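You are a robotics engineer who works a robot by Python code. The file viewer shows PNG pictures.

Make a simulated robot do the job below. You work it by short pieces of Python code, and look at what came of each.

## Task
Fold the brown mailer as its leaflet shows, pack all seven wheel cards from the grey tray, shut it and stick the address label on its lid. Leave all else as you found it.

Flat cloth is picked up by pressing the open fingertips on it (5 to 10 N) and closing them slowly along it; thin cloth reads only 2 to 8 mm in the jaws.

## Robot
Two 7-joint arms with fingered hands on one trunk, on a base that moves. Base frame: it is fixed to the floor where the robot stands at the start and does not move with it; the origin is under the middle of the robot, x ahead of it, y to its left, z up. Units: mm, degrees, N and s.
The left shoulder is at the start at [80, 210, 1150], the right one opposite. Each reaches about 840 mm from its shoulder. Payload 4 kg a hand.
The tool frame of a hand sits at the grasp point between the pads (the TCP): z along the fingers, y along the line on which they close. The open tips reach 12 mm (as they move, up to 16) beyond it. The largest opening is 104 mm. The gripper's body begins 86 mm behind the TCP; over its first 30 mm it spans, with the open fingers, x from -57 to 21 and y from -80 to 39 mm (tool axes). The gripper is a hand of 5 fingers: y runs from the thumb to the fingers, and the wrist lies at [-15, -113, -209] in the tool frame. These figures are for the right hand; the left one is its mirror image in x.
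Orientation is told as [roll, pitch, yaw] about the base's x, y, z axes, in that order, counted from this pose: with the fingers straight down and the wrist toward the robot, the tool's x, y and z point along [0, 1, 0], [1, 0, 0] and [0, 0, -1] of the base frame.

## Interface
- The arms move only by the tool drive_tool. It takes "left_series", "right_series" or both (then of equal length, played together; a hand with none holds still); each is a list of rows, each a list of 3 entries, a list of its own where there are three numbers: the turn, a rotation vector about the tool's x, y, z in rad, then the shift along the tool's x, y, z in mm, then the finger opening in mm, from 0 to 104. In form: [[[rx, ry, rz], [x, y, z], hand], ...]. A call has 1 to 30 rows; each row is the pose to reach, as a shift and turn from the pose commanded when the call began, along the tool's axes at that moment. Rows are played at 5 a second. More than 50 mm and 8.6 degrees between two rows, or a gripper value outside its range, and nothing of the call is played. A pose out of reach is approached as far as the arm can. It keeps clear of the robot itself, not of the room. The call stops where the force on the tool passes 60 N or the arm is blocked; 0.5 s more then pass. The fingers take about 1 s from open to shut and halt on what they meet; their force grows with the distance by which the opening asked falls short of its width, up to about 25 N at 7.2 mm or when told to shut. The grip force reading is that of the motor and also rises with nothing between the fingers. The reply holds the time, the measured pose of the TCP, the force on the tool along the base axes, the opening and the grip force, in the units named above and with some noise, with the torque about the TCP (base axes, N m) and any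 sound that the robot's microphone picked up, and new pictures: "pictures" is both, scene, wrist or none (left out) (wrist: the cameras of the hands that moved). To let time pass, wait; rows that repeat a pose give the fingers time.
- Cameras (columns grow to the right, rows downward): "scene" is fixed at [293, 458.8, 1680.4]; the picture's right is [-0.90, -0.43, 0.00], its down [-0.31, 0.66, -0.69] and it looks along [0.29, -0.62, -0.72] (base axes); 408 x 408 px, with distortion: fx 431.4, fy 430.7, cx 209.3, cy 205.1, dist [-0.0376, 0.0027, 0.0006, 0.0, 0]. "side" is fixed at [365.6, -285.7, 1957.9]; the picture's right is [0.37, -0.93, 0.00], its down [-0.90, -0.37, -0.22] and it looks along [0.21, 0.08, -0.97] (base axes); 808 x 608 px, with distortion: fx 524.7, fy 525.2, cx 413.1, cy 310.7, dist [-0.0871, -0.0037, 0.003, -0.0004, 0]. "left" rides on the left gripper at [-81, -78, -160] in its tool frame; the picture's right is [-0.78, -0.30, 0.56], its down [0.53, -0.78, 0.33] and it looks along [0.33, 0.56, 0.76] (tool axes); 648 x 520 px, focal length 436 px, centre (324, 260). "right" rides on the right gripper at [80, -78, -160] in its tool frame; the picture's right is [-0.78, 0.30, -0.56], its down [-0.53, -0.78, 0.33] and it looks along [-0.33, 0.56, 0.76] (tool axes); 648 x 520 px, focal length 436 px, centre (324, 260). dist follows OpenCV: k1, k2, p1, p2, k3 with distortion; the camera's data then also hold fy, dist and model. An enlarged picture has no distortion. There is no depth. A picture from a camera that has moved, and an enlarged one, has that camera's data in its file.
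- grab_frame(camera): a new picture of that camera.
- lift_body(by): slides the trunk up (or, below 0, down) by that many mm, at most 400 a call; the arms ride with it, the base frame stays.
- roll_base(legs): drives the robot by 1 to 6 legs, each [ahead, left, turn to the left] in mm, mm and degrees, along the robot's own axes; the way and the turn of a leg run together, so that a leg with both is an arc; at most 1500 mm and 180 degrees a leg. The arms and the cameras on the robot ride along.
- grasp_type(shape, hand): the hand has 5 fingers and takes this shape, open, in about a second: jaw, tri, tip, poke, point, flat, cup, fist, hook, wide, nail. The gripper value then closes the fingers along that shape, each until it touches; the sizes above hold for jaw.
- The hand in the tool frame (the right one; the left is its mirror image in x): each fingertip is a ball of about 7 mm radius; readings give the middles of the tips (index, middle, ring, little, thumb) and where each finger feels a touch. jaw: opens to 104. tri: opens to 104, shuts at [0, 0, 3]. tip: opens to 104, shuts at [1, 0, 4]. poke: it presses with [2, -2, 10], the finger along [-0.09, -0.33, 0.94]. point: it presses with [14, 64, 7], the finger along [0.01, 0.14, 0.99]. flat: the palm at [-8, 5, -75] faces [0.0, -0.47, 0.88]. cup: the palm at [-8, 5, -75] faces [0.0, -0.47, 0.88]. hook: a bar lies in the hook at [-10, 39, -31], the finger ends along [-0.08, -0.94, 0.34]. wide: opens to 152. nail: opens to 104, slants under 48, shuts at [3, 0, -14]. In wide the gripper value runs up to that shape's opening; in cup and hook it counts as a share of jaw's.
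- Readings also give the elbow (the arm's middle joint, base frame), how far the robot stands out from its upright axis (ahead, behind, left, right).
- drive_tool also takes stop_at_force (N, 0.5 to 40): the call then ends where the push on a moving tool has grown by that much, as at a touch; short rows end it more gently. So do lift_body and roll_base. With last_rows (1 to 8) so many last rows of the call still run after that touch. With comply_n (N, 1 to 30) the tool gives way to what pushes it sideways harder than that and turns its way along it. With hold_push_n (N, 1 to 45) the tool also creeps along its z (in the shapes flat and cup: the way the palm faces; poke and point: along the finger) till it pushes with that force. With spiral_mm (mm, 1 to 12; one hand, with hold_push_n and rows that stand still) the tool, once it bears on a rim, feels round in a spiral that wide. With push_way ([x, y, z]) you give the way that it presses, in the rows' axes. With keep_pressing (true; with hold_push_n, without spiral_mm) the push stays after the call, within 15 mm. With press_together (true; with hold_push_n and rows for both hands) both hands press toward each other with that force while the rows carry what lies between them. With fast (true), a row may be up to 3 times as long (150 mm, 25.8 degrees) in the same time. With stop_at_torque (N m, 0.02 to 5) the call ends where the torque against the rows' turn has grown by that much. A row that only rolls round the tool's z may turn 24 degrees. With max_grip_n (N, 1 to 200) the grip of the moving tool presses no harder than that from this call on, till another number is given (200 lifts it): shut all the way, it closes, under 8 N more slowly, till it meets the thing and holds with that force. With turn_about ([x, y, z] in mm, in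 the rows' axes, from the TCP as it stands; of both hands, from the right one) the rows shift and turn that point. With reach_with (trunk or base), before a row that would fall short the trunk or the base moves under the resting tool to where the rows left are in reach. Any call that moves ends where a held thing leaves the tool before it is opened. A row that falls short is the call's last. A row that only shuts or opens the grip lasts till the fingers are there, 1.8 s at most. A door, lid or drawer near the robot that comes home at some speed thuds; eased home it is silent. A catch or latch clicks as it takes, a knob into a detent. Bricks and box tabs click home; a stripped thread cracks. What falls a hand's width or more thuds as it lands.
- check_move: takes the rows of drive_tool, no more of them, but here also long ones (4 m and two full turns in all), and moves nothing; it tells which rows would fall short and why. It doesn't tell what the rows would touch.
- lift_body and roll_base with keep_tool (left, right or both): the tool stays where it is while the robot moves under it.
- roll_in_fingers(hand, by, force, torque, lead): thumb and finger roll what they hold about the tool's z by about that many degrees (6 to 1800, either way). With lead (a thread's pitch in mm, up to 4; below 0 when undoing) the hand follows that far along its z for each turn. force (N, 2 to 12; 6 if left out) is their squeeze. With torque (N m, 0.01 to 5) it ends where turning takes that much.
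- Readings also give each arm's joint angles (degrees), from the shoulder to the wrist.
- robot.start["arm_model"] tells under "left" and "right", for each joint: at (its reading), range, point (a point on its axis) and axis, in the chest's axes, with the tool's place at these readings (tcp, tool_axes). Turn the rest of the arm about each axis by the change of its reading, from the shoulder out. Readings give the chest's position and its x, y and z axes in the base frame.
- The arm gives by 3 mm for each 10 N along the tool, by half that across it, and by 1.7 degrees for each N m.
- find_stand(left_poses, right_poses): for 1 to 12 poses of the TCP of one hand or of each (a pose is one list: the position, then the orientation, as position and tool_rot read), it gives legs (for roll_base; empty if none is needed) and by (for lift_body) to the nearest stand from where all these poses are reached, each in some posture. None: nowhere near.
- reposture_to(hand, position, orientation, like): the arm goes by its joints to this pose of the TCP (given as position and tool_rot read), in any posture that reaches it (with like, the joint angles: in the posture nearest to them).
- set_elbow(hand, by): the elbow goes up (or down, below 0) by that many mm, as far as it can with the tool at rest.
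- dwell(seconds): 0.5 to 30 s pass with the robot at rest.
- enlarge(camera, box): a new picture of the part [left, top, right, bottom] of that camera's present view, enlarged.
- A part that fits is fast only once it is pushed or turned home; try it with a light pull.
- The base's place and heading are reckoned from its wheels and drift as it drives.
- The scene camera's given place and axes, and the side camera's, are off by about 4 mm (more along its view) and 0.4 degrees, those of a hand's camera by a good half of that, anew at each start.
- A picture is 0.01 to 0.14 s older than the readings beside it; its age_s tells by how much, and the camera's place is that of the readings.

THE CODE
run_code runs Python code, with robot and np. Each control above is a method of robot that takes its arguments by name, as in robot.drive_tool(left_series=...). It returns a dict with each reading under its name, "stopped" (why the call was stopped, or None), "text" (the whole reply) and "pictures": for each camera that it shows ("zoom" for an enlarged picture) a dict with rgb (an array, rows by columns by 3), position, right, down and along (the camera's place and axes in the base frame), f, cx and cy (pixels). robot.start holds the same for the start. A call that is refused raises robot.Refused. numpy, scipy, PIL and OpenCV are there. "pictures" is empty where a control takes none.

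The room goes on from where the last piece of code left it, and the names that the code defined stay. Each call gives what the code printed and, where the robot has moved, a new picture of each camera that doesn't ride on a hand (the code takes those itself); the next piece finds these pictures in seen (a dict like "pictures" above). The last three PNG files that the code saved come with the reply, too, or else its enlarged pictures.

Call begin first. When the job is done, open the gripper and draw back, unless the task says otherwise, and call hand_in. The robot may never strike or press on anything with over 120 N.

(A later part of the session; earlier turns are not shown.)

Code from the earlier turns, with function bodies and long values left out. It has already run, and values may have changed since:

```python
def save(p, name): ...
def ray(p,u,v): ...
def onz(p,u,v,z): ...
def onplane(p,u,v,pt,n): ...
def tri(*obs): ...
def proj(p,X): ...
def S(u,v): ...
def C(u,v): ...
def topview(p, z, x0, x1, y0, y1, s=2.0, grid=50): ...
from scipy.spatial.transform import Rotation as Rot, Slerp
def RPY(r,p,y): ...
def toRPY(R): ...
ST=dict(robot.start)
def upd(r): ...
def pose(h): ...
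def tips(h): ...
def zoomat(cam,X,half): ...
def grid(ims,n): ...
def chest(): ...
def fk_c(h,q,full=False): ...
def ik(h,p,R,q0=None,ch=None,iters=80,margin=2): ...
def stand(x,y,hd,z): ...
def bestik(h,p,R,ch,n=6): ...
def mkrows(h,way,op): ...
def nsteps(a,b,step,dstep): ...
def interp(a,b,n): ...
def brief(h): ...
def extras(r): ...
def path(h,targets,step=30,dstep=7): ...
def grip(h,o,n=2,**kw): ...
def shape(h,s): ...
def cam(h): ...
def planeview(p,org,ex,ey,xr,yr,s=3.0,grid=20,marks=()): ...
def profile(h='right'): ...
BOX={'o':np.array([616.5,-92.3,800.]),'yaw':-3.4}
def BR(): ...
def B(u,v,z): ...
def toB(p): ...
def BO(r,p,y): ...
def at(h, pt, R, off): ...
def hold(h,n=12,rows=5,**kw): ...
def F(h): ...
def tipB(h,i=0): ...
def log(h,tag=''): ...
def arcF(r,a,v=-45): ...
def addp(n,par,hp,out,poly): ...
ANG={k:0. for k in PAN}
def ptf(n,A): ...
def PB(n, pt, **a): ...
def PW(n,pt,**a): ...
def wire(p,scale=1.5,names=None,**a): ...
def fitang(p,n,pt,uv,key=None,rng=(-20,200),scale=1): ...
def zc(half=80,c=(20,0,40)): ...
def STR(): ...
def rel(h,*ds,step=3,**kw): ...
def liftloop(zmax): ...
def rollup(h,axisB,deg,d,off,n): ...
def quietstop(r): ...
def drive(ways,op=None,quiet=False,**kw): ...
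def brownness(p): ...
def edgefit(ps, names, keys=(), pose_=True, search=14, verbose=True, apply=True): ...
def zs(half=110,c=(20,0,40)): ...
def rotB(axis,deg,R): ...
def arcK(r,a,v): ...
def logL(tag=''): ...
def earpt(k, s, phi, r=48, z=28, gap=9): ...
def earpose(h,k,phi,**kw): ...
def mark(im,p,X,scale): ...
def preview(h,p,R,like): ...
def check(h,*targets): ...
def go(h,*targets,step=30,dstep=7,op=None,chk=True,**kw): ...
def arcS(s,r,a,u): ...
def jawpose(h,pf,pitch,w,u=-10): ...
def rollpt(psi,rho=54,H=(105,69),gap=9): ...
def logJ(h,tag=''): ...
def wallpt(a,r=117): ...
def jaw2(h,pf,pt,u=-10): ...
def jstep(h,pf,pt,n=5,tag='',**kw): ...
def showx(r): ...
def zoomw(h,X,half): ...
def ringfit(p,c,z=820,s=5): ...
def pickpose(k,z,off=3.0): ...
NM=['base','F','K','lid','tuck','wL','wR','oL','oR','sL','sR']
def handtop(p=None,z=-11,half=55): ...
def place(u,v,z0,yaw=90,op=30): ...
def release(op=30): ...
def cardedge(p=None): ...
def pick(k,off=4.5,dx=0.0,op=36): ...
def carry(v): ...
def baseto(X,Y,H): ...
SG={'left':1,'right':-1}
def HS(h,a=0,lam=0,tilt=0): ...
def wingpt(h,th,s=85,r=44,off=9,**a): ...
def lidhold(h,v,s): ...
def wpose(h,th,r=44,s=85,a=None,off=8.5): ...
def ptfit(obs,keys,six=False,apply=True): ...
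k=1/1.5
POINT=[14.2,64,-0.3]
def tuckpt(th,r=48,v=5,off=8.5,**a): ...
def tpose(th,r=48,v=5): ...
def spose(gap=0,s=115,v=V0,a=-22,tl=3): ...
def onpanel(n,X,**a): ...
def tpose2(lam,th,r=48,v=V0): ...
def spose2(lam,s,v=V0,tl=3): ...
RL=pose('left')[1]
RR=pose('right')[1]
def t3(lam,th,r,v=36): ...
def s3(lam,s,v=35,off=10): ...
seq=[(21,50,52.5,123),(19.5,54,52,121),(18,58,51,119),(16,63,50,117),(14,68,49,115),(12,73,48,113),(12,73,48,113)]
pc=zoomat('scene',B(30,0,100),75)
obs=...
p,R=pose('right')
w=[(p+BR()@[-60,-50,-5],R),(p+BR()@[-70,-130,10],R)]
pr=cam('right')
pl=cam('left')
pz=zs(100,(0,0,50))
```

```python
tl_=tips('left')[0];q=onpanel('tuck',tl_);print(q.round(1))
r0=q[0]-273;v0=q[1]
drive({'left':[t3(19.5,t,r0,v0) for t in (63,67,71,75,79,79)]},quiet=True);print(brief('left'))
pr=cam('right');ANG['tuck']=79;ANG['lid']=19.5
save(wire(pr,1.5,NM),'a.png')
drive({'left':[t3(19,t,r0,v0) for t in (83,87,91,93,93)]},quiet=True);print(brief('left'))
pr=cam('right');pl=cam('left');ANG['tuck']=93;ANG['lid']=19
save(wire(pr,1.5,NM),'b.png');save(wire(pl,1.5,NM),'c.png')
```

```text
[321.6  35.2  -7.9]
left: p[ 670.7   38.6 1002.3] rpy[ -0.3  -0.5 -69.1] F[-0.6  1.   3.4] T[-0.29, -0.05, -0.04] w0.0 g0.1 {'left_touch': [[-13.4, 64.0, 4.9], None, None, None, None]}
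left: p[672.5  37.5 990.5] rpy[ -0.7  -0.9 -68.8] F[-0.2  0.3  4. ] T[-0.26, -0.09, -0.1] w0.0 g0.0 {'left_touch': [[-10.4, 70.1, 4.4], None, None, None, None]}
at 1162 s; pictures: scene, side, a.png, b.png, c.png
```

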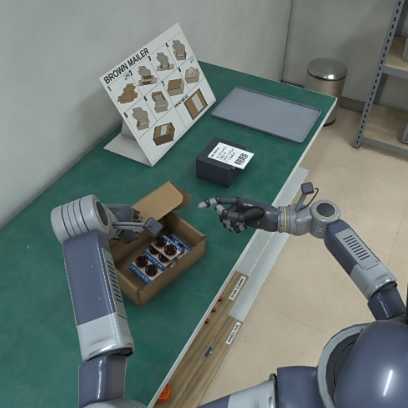

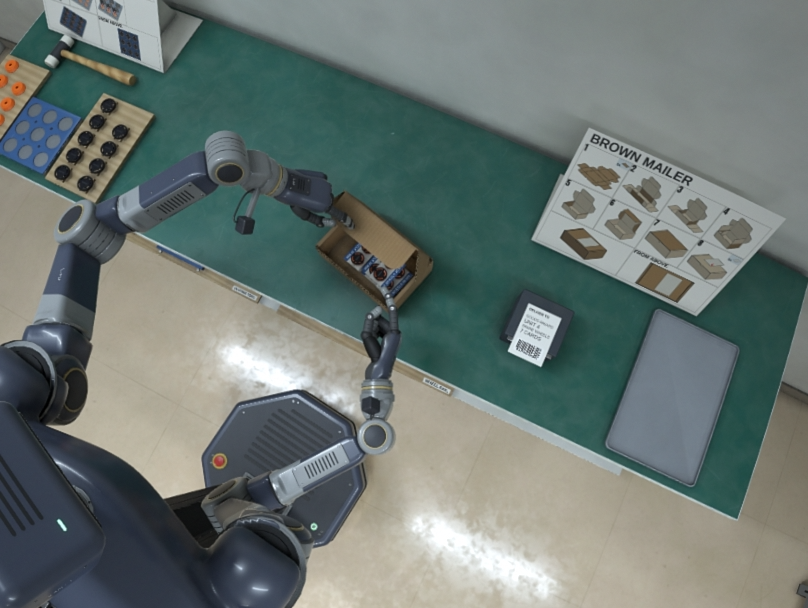

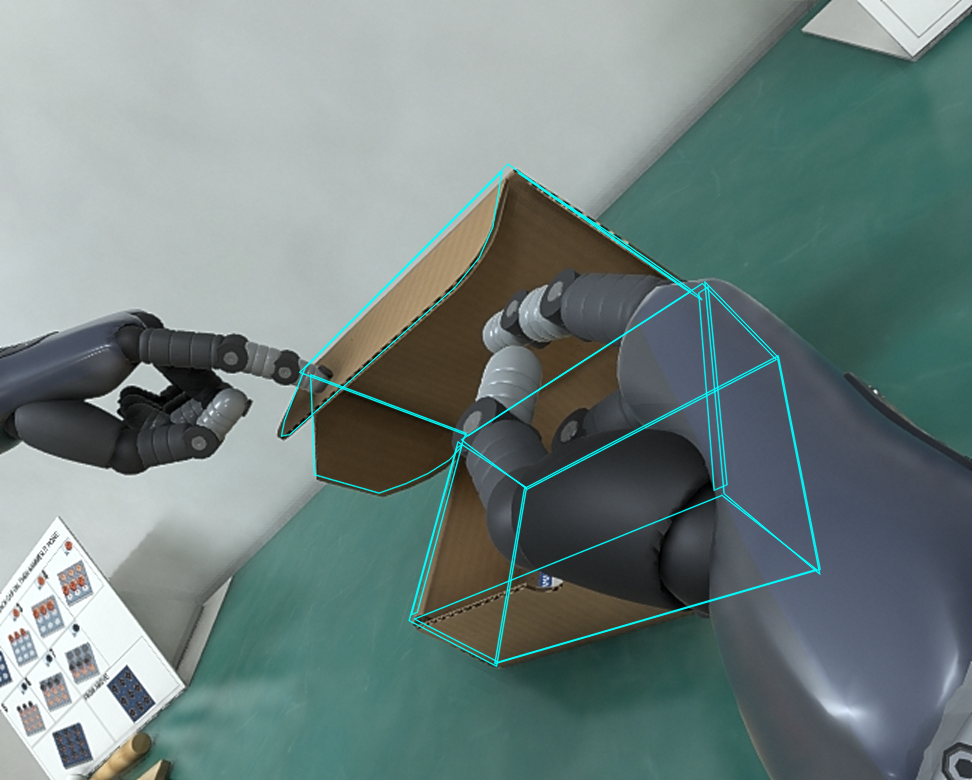

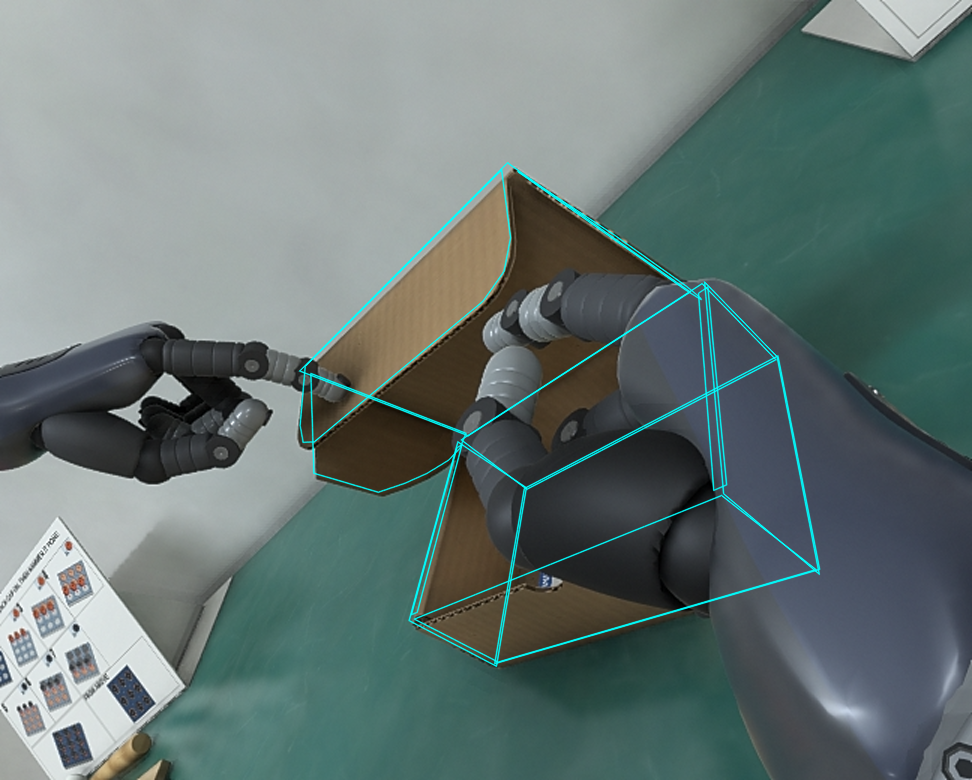

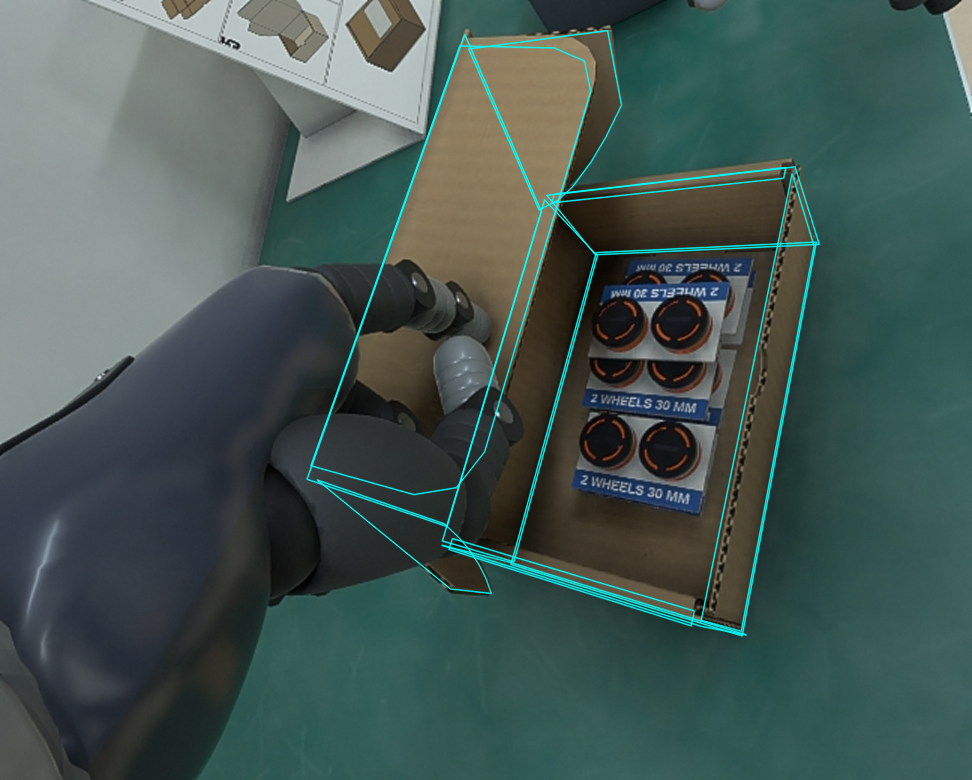

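```python
drive({'left':[t3(l,t,r0-2,v0) for l,t in ((19,85),(18,77),(16,69),(12,62),(8,56),(4,50),(2,42))]},quiet=True);print(brief('left'))
p,R=pose('left');go('left',(p+[0,0,30],R),(p+BR()@[-80,200,40],R),step=30,quiet=True)
p,R=pose('right');go('right',(p+BR()@[-20,-20,30],R),step=30,quiet=True)
shape('right','jaw')
w=[(B(-110,-110,240),BO(0,0,15)),(B(-100,0,200),BO(0,0,0))];print(check('right',*w))
go('right',*w,step=30,dstep=8,op=26,quiet=True)
upd(robot.dwell(seconds=.5));print(ST['left_joint angles'],ST['right_joint angles'])
pr=cam('right');pl=cam('left');pz=zs();ANG['lid']=2;ANG['tuck']=56
edgefit([pr,pl,pz],['F','oL','oR','lid','wL','wR','tuck','K'],keys=('lid','wL','wR','tuck'),search=14)
save(wire(pr,1.5,NM),'a.png');save(wire(pl,1.5,NM),'b.png');save(wire(pz,1.2,NM),'c.png')
```

```text
left: p[ 735.5   18.1 1041.8] rpy[  0.1   0.2 -69. ] F[ 0.   0.1 -0.8] T[-0.02, -0.01, 0.0] w0.0 g0.1 
every row is in reach
[45.8, 85.0, -57.3, 57.1, 95.4, -90.1, -48.1] [7.4, 69.4, -67.0, 94.7, 30.4, -106.7, 74.1]
fit 311 pts rms 2.33 [682.3 -65.6 803. ] -18.6 {'lid': np.float64(8.8), 'wL': np.float64(67.3), 'wR': np.float64(218.9), 'tuck': np.float64(59.0)}
at 1174 s; pictures: scene, side, a.png, b.png, c.png
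```

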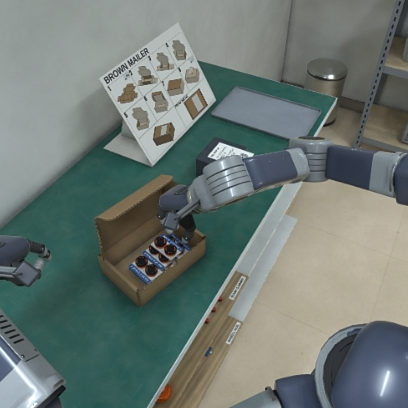

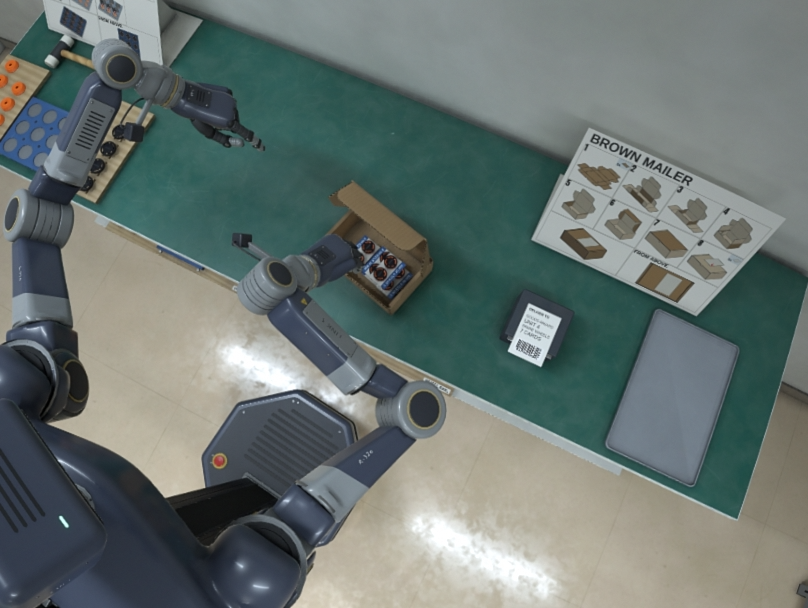

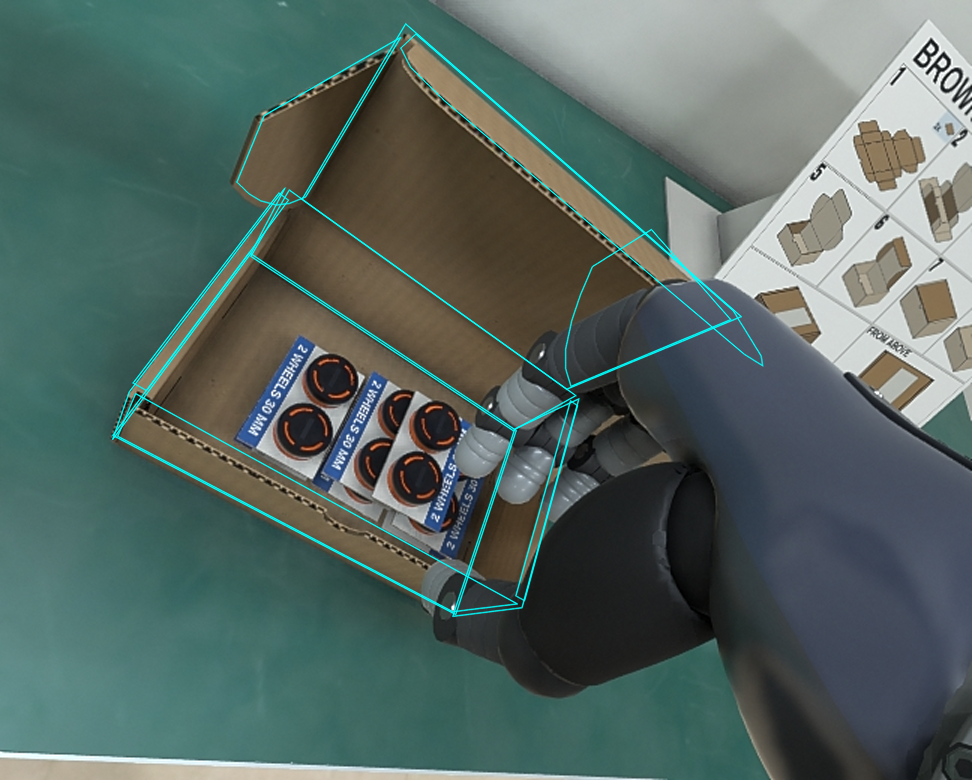

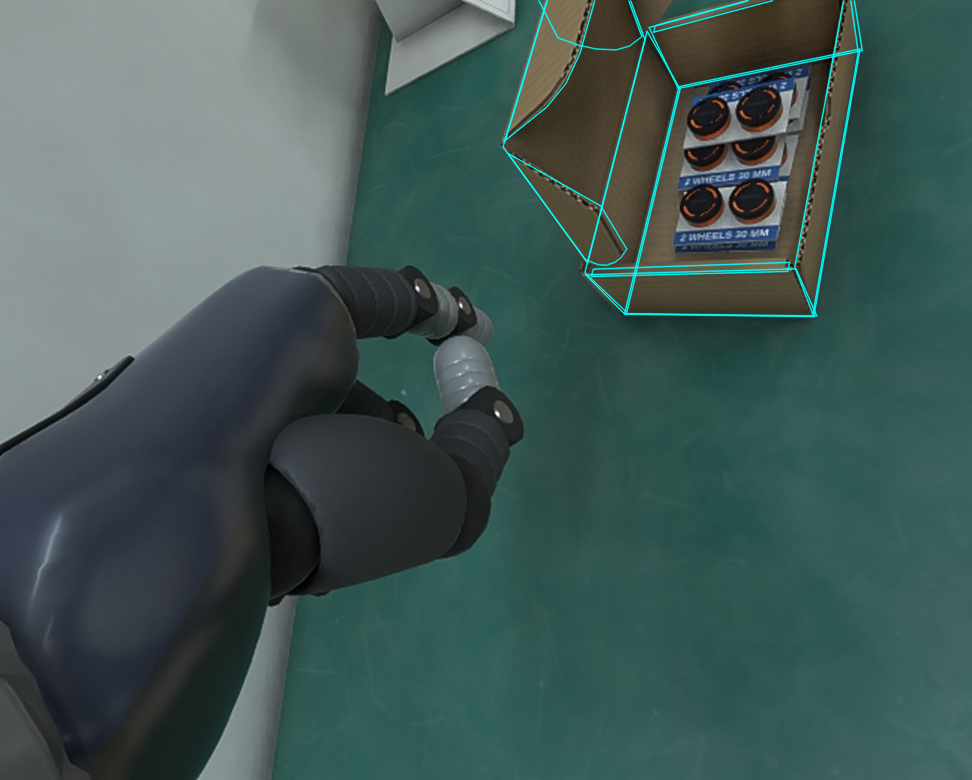

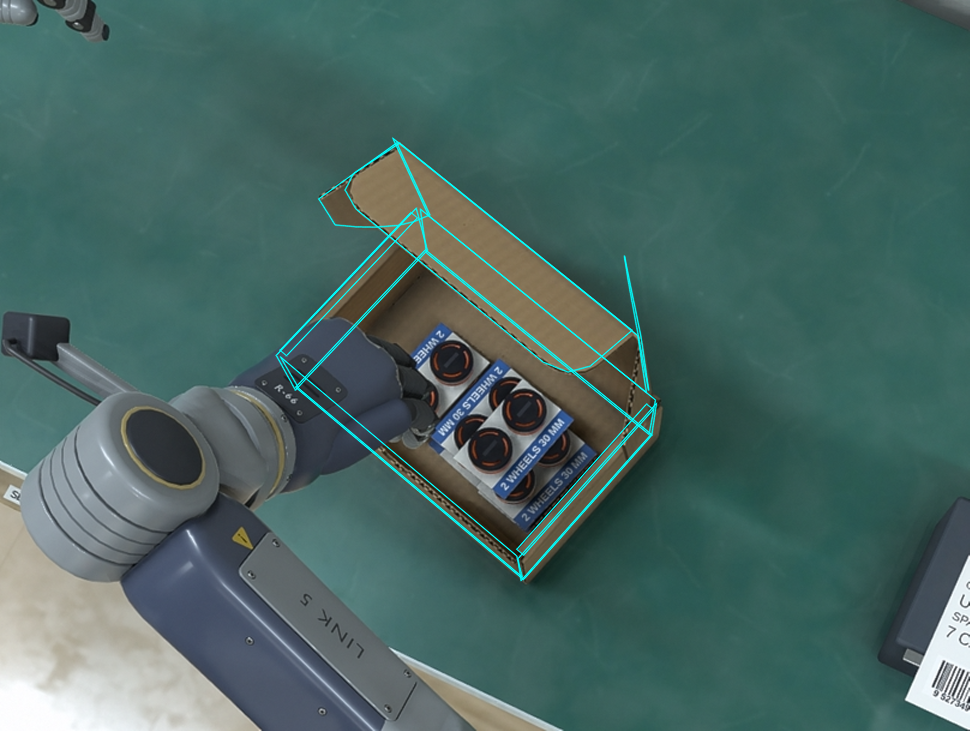

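```python
ANG['wR']=62;ANG['wL']=63
R0b=BO(0,0,0)
go('right',(B(-90,48,120),R0b),(B(-70,48,95),R0b),step=20,op=26,quiet=True)
r=go('right',(B(-70,48,58),R0b),step=5,quiet=True,stop_at_force=2)
drive({'right':[pose('right')]*4},{'right':[18,10,0,0]},quiet=True,max_grip_n=16);print(brief('right'))
p0,Rr=pose('right');loc=toB(p0);print(loc)
BOX['o'][:2]=[640,-55];BOX['yaw']=-6.0
go('right',(B(*loc),BO(0,0,0)),step=4,dstep=1,quiet=True);print(brief('right'))
drive({'right':[pose('right')]*3},{'right':[14,22,26]},quiet=True)
p,R=pose('right');go('right',(p+[0,0,32],R),step=10,quiet=True)
go('right',(B(-100,40,130),BO(0,0,0)),(B(-110,-80,200),BO(0,0,10)),step=30,quiet=True)
upd(robot.dwell(seconds=.5))
pr=cam('right');pl=cam('left');pz=zs()
edgefit([pr,pl,pz],['F','oL','oR','lid','wL','tuck','K'],keys=('lid','wL','tuck'),search=16)
save(wire(pr,1.5,NM),'a.png');save(wire(pz,1.2,NM),'c.png')
```

```text
right: p[630.3   4.  861.5] rpy[ -0.2  -0.2 -18.6] F[0.3 0.5 0.2] T[-0.04, -0.01, 0.09] w0.9 g16.4 {'right_touch': [[5.3, 1.4, 4.5], [-11.7, 2.2, 3.3], [-28.0, 1.1, 1.2], None, [0.5, -0.1, 1.9]]}
[-71.5  49.4  58.5]
right: p[574.9   1.  861. ] rpy[ 0.   0.  -5.8] F[1.1 0.2 0.5] T[-0.01, -0.04, 0.04] w0.3 g16.1 {'right_touch': [[4.5, 1.4, 4.2], [-10.4, 1.7, 3.8], [-27.5, -0.4, 0.2], None, [0.1, -1.5, 2.7]]}
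fit 309 pts rms 2.14 [634.  -62.7 803. ] -11.38 {'lid': np.float64(7.7), 'wL': np.float64(65.5), 'tuck': np.float64(50.7)}
at 1190 s; pictures: scene, side, a.png, c.png
```

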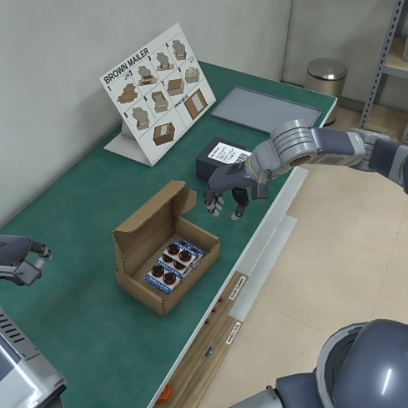

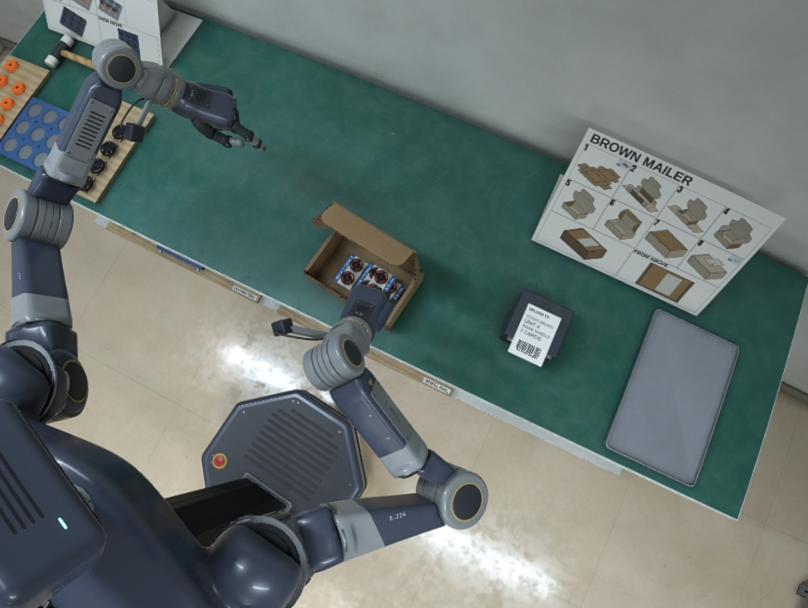

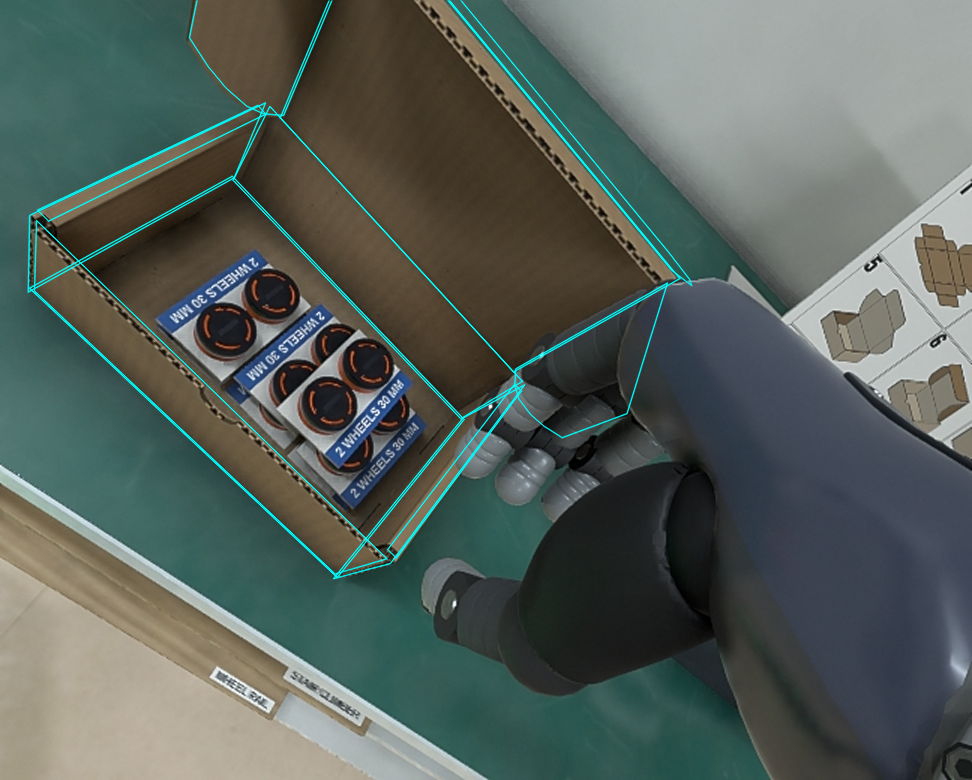

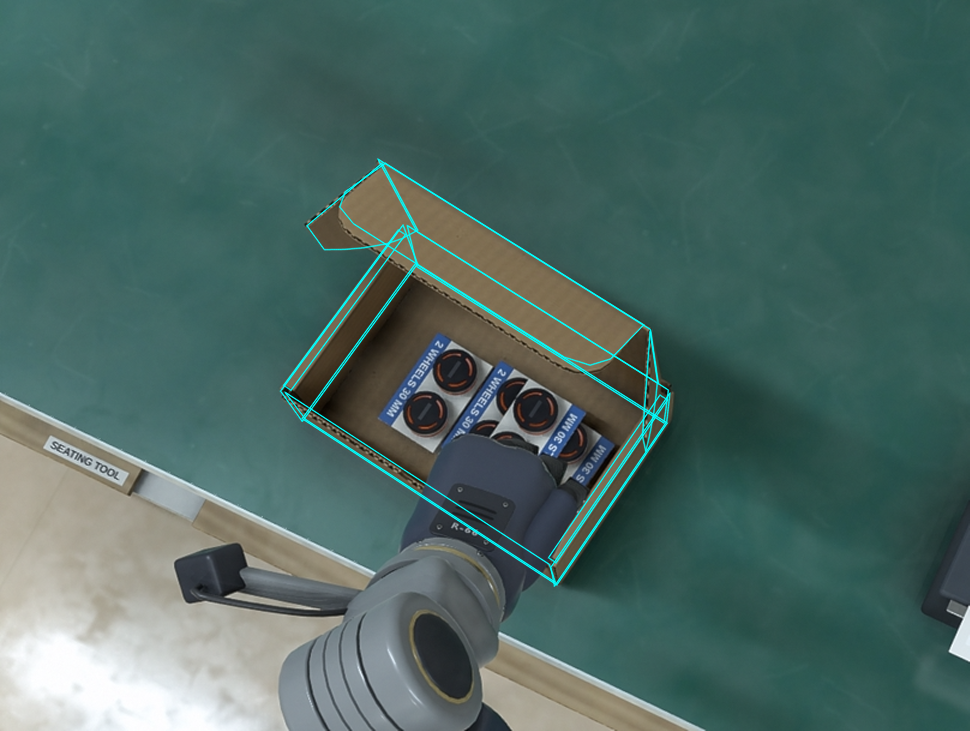

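```python
ANG['tuck']=59;ANG['wL']=63;ANG['wR']=62;ANG['lid']=8
p,R=pose('right');go('right',(B(-100,-220,250),BO(0,0,25)),step=30,quiet=True)
p,R=pose('left');go('left',(p+[-60,30,0],R),step=30,quiet=True)
baseto(150,35,-10.5)
shape('left','tip');shape('right','tip')
WV=44
def vblock(h,lam,th=96,s=102,r=38,out=0,gap=0,tilt=20):
    sg=SG[h];Rl,tl=ptf('lid',{**ANG,'lid':lam})
    thumb=toB(wingpt(h,th,s,r,10,lid=lam))
    q=Rl.T@(thumb-tl);D=WV+15.5;dn=q[2]+10
    idx=np.array([q[0],q[1]-sg*np.sqrt(D*D-dn*dn),-10.])
    y=(idx-q)/D;x=np.array([-sg*1.,0,0]);z=np.cross(x,y)
    M=np.c_[x,y,z]@Rot.from_rotvec([0,sg*np.radians(tilt),0]).as_matrix()
    Rw=BR()@Rl@M
    pt=q+[0,sg*out,-gap]
    return (B(*(Rl@pt+tl))-Rw@np.array([0,-(WV/2+8.5),3]),Rw)
for h in ('left','right'):
    for lam in (8,60):
        p,R=vblock(h,lam);print(h,lam,toB(p).round(),'z',(BR().T@R[:,2]).round(2),'wrist',toB(p+R@[15*SG[h],-113,-209]).round(),'cam',toB(p+R@[-80*SG[h],-78,-160]).round(),ik(h,p,R)[0].round(),round(ik(h,p,R)[1]))
    print(check(h,(vblock(h,8,out=120)[0]+[0,0,60],vblock(h,8)[1]),vblock(h,8,out=70),*[vblock(h,l) for l in (8,25,45,62)]))
```

```text
None [150.0, 37.5, -9.7]
left 8 [ 51.  89. 169.] z [-0.5 -0.8 -0.4] wrist [ 75. 318. 229.] cam [ 50. 234. 299.] [ 30.  56. -55.  47. 118. -81. -17.] 0
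left 60 [-20.  89. 113.] z [-0.  -0.8 -0.7] wrist [-53. 318. 168.] cam [-124.  234.  192.] [ 53.  31. -61.  77. 109. -72. -65.] 0
every row is in reach
right 8 [ 51. -89. 169.] z [-0.5  0.8 -0.4] wrist [  75. -318.  229.] cam [  50. -234.  299.] [ 34.  52. -46.  50. 109. -85. -15.] 0
right 60 [-20. -89. 113.] z [-0.   0.8 -0.7] wrist [ -53. -318.  168.] cam [-124. -234.  192.] [ 60.  29. -61.  78. 108. -75. -65.] 0
every row is in reach
at 1196 s; pictures: scene, side
```

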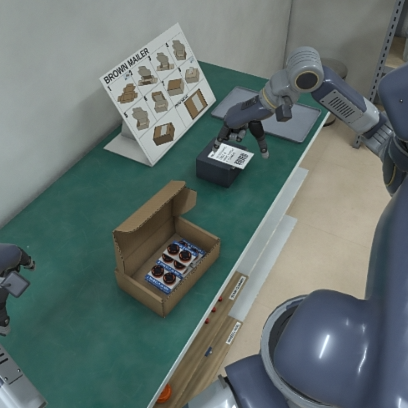

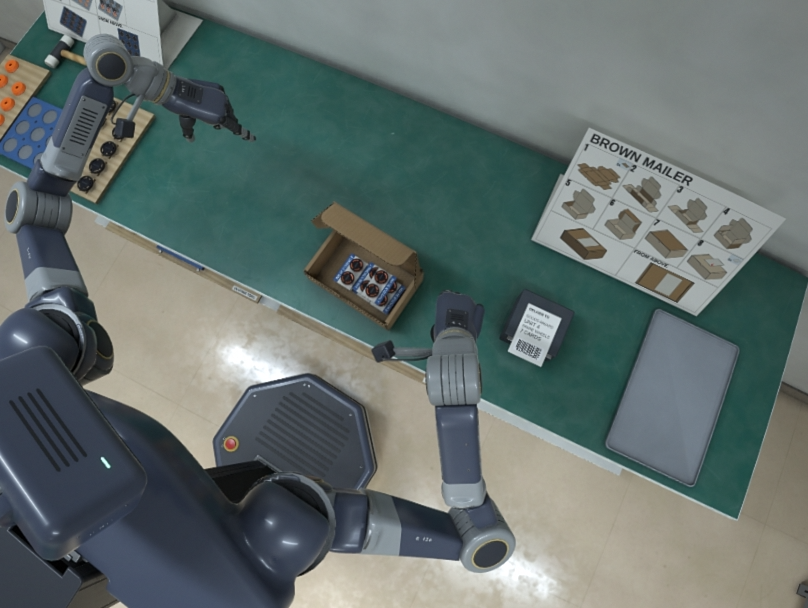

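```python
for h in ('left','right'):
    go(h,(vblock(h,8,out=130)[0]+[0,0,60],vblock(h,8)[1]),vblock(h,8,out=75,gap=6),step=30,dstep=8,op=WV,quiet=True)
upd(robot.dwell(seconds=.5));print(ST['left_joint angles'],ST['right_joint angles']);print(np.array(ST['left_fingertips'])[[0,4]],np.array(ST['right_fingertips'])[[0,4]])
pr=cam('right');pl=cam('left');pz=zs()
NP=['F','oL','oR','lid','wL','wR','tuck','K']
for ps in ([pr],[pl],[pz]): edgefit(ps,NP,keys=('lid',),search=10,apply=False)
edgefit([pr,pl],NP,keys=('lid','wL','wR'),search=10,apply=False)
save(wire(pr,1.5,NM),'a.png');save(wire(pl,1.5,NM),'b.png');save(wire(pz,1.2,NM),'c.png')
```

```text
[34.0, 59.9, -53.2, 38.1, 118.3, -90.9, -22.7] [37.5, 56.4, -43.8, 40.5, 109.5, -94.7, -21.2]
[[  0.   28.9   4.6]
 [ -0.7 -30.3   2.6]] [[  0.3  28.8   4.5]
 [ -0.1 -29.7   3. ]]
fit 130 pts rms 0.87 [636.1 -65.  803. ] -10.56 {'lid': np.float64(9.4)}
fit 90 pts rms 1.3 [640.5 -57.4 803. ] -11.01 {'lid': np.float64(8.7)}
fit 153 pts rms 1.65 [633.1 -64.9 803. ] -11.02 {'lid': np.float64(7.5)}
fit 211 pts rms 1.79 [637.7 -64.1 803. ] -10.66 {'lid': np.float64(10.1), 'wL': np.float64(68.6), 'wR': np.float64(66.9)}
at 1205 s; pictures: scene, side, a.png, b.png, c.png
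```

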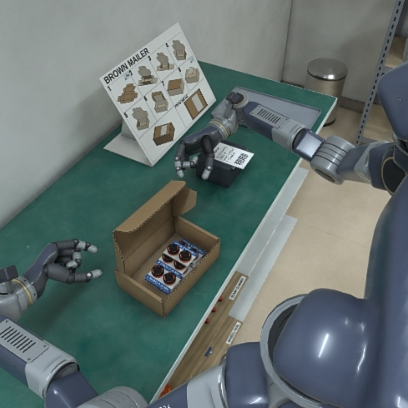

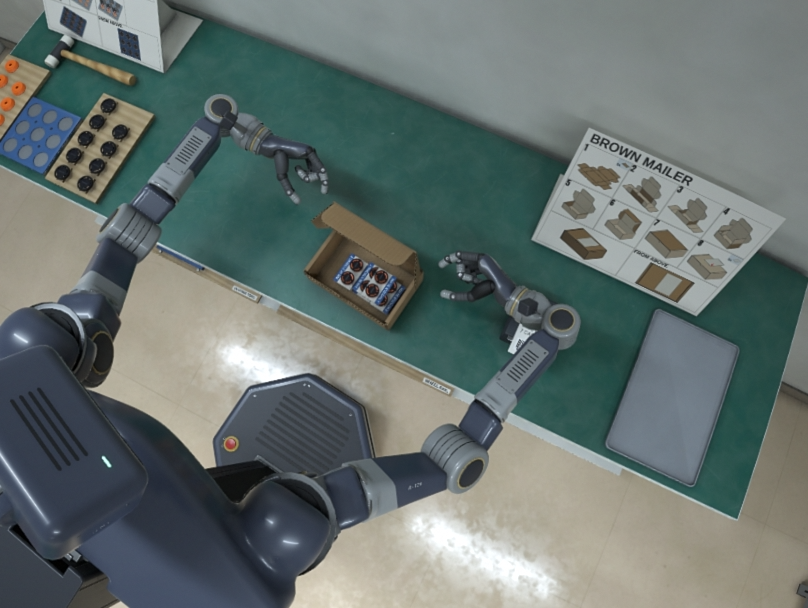

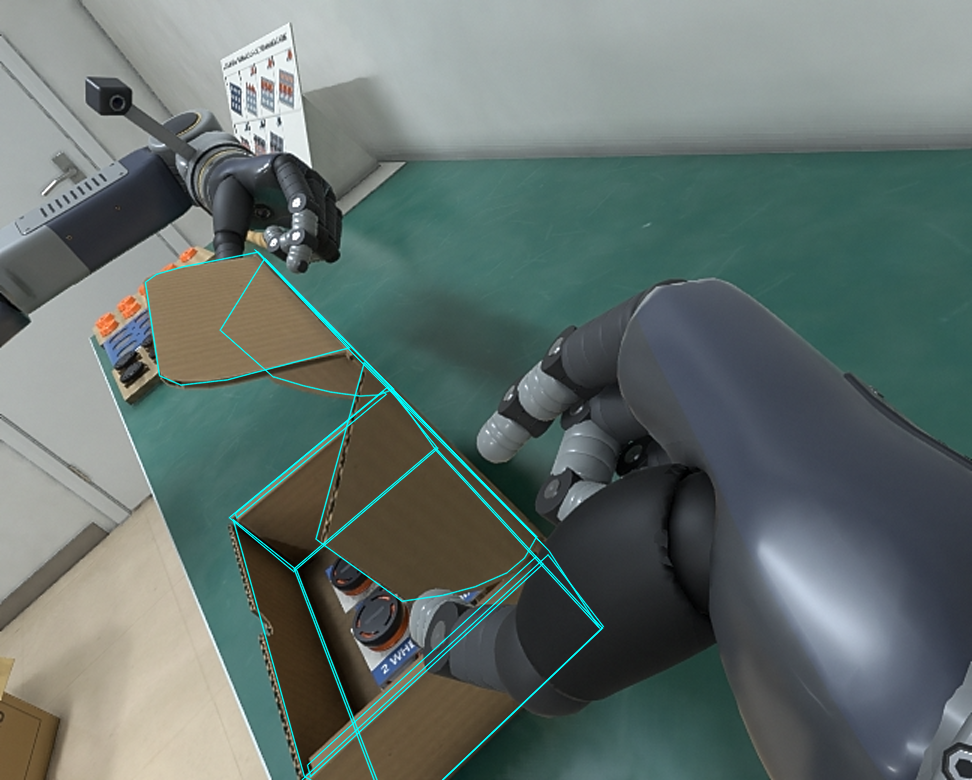

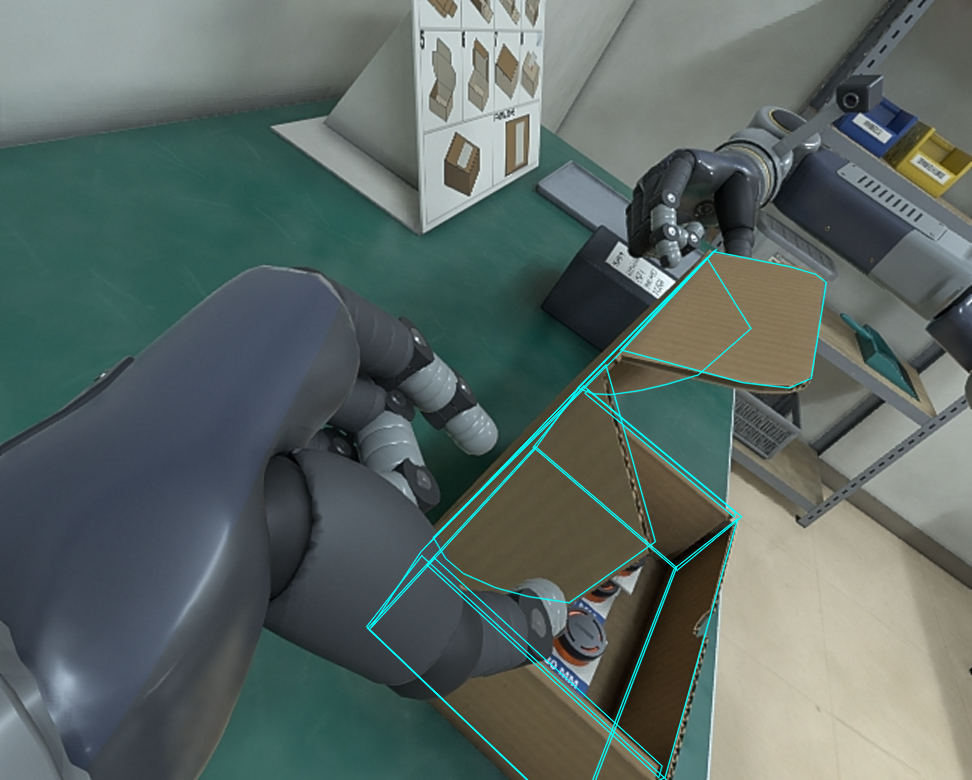

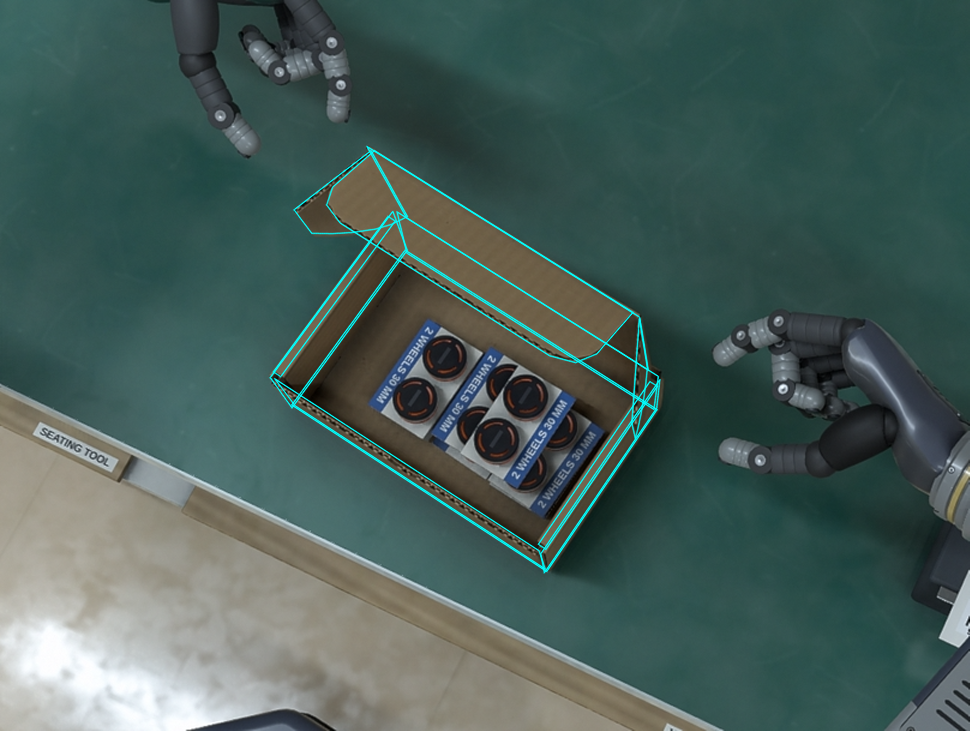

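```python
BOX['o'][:2]=[637,-62.5];BOX['yaw']=-10.8;ANG['lid']=8.5
def both(seq,**kw):
    r=drive({h:[vblock(h,**s) for s in seq] for h in ('left','right')},quiet=True,**kw)
    for h in ('left','right'): print(brief(h))
    return r
both([dict(lam=8.5,out=o,gap=5) for o in (60,45,35,28,22,17,12,8,5,2,0,0)])
ANG['wL']=ANG['wR']=96
pr=cam('right');pl=cam('left');pz=zs(75,(40,0,100))
save(wire(pr,1.5,NM),'a.png');save(wire(pl,1.5,NM),'b.png');save(pz,'c.png')
```

```text
left: p[708.8  13.2 972.2] rpy[-66.9  -4.  -47.4] F[ 0.2  1.8 -0.1] T[0.04, 0.02, -0.02] w46.0 g0.0 {'left_touch': [None, None, None, None, [-1.4, -27.5, 6.5]]}
right: p[ 676.1 -160.4  975.5] rpy[66.8 -4.3 25.8] F[ 0.4 -1.8  0.1] T[0.02, -0.01, 0.06] w45.3 g0.1 {'right_touch': [None, None, None, None, [0.7, -27.7, 8.2]]}
at 1207 s; pictures: scene, side, a.png, b.png, c.png
```

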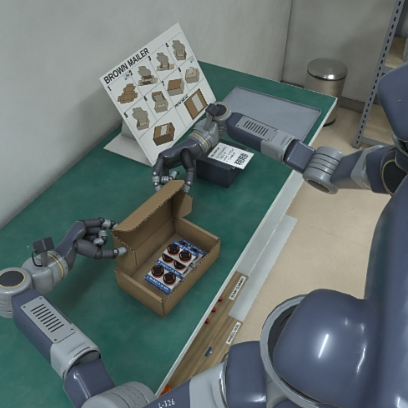

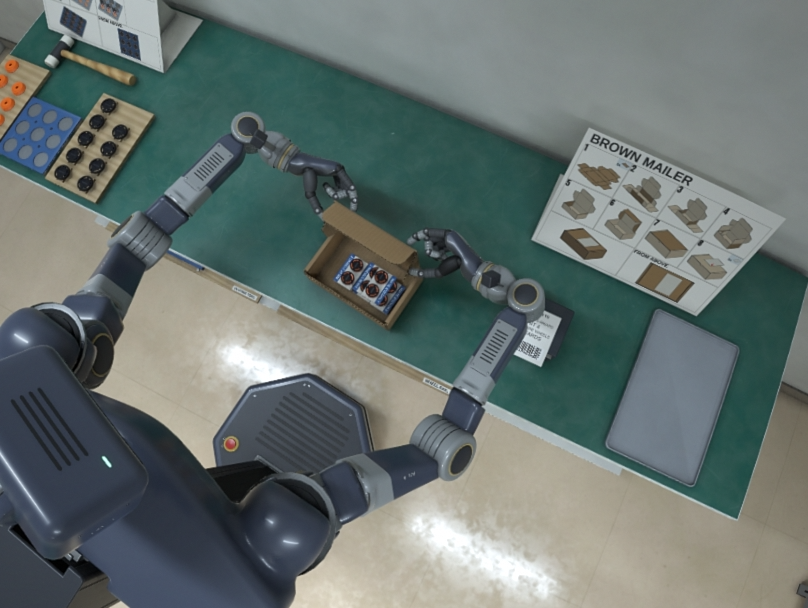

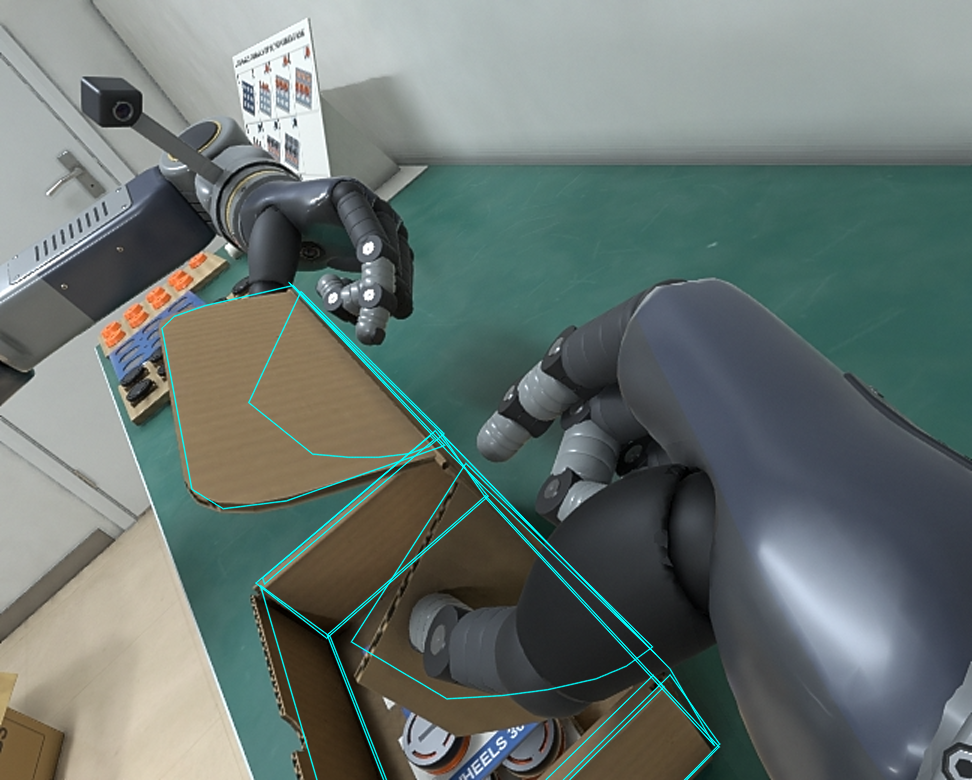

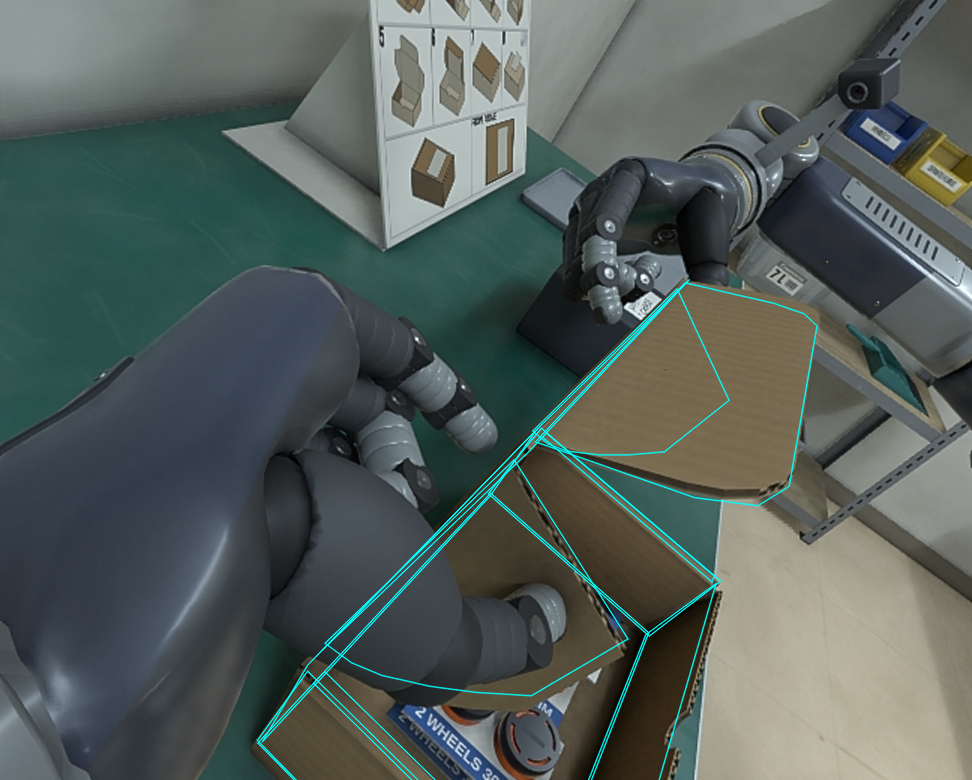

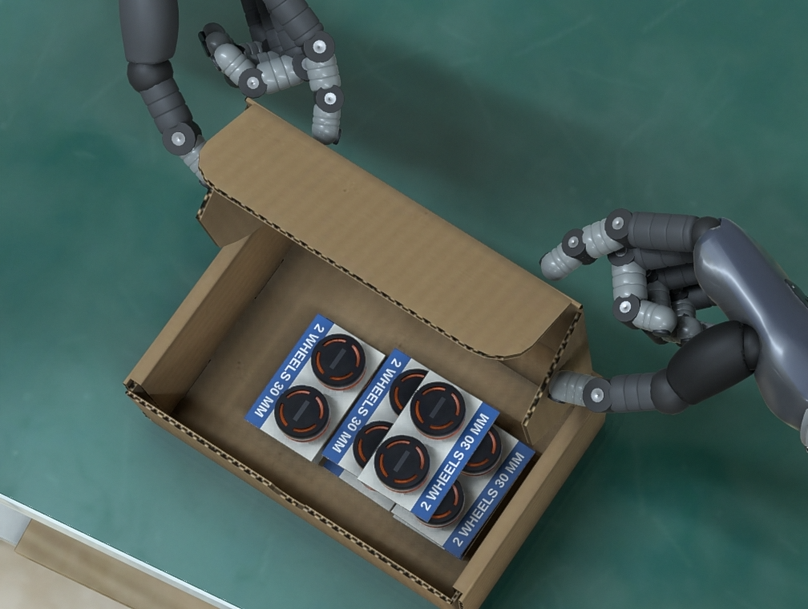

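```python
obs=[(pz,'wR',(245,-157,-1.5),np.array([526,426])),(pz,'wR',(266,-98,-1.5),np.array([578,315])),(pz,'lid',(273,-98,-3),np.array([583,306])),(pz,'lid',(273,98,-3),np.array([248,100])),(pz,'wL',(245,157,-1.5),np.array([199,217])),
(pz,'base',(-71,108,70),np.array([125,384])),(pz,'base',(-71,-108,70),np.array([459,595]))]
ptfit(obs,('lid','wL','wR'),apply=False)
obs2=[(pr,'wR',(245,-157,-3),np.array([359,680])*k),(pr,'wR',(198,-157,-3),np.array([465,732])*k),(pr,'wR',(266,-98,-3),np.array([463,468])*k),(pl,'wL',(245,157,-3),np.array([624,652])*k),(pl,'wL',(198,157,-3),np.array([525,706])*k),(pl,'wL',(266,98,-3),np.array([517,470])*k),
(pr,'lid',(273,98,-3),np.array([294,288])*k),(pl,'lid',(273,-98,-3),np.array([685,282])*k),(pr,'base',(-71,108,70),np.array([254,588])*k),(pl,'base',(-71,-108,70),np.array([722,586])*k)]
ptfit(obs2,('lid','wL','wR'),apply=False)
for h,n in (('left','wL'),('right','wR')): print(h,'thumb',toB(tips(h)[4]).round(1),'idx',onpanel('lid',tips(h)[0]).round(1))
save(wire(pz,1.2,NM),'c.png')
```

```text
pose [636.9 -64.1 -11.3  -0.    0.    0. ] {'lid': np.float64(9.3), 'wL': np.float64(94.8), 'wR': np.float64(86.0)} res [-1.  2.  3. -2. -1. -0. -2. -3. -2.  3.  2. -2.  0.  3.]
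pose [637.1 -62.1 -10.8  -0.   -0.   -0. ] {'lid': np.float64(9.4), 'wL': np.float64(95.9), 'wR': np.float64(85.9)} res [ 2. -0. -2.  0.  1.  3.  2.  1.  1.  1. -2.  1. -3. -5.  1. -3. -1. -4.  0. -4.]
left thumb [ 29.5 104.7 165.7] idx [239.2  67.2 -14.7]
right thumb [  30.4 -104.4  169.1] idx [242.9 -68.2 -15.4]
at 1207 s; pictures: c.png
```

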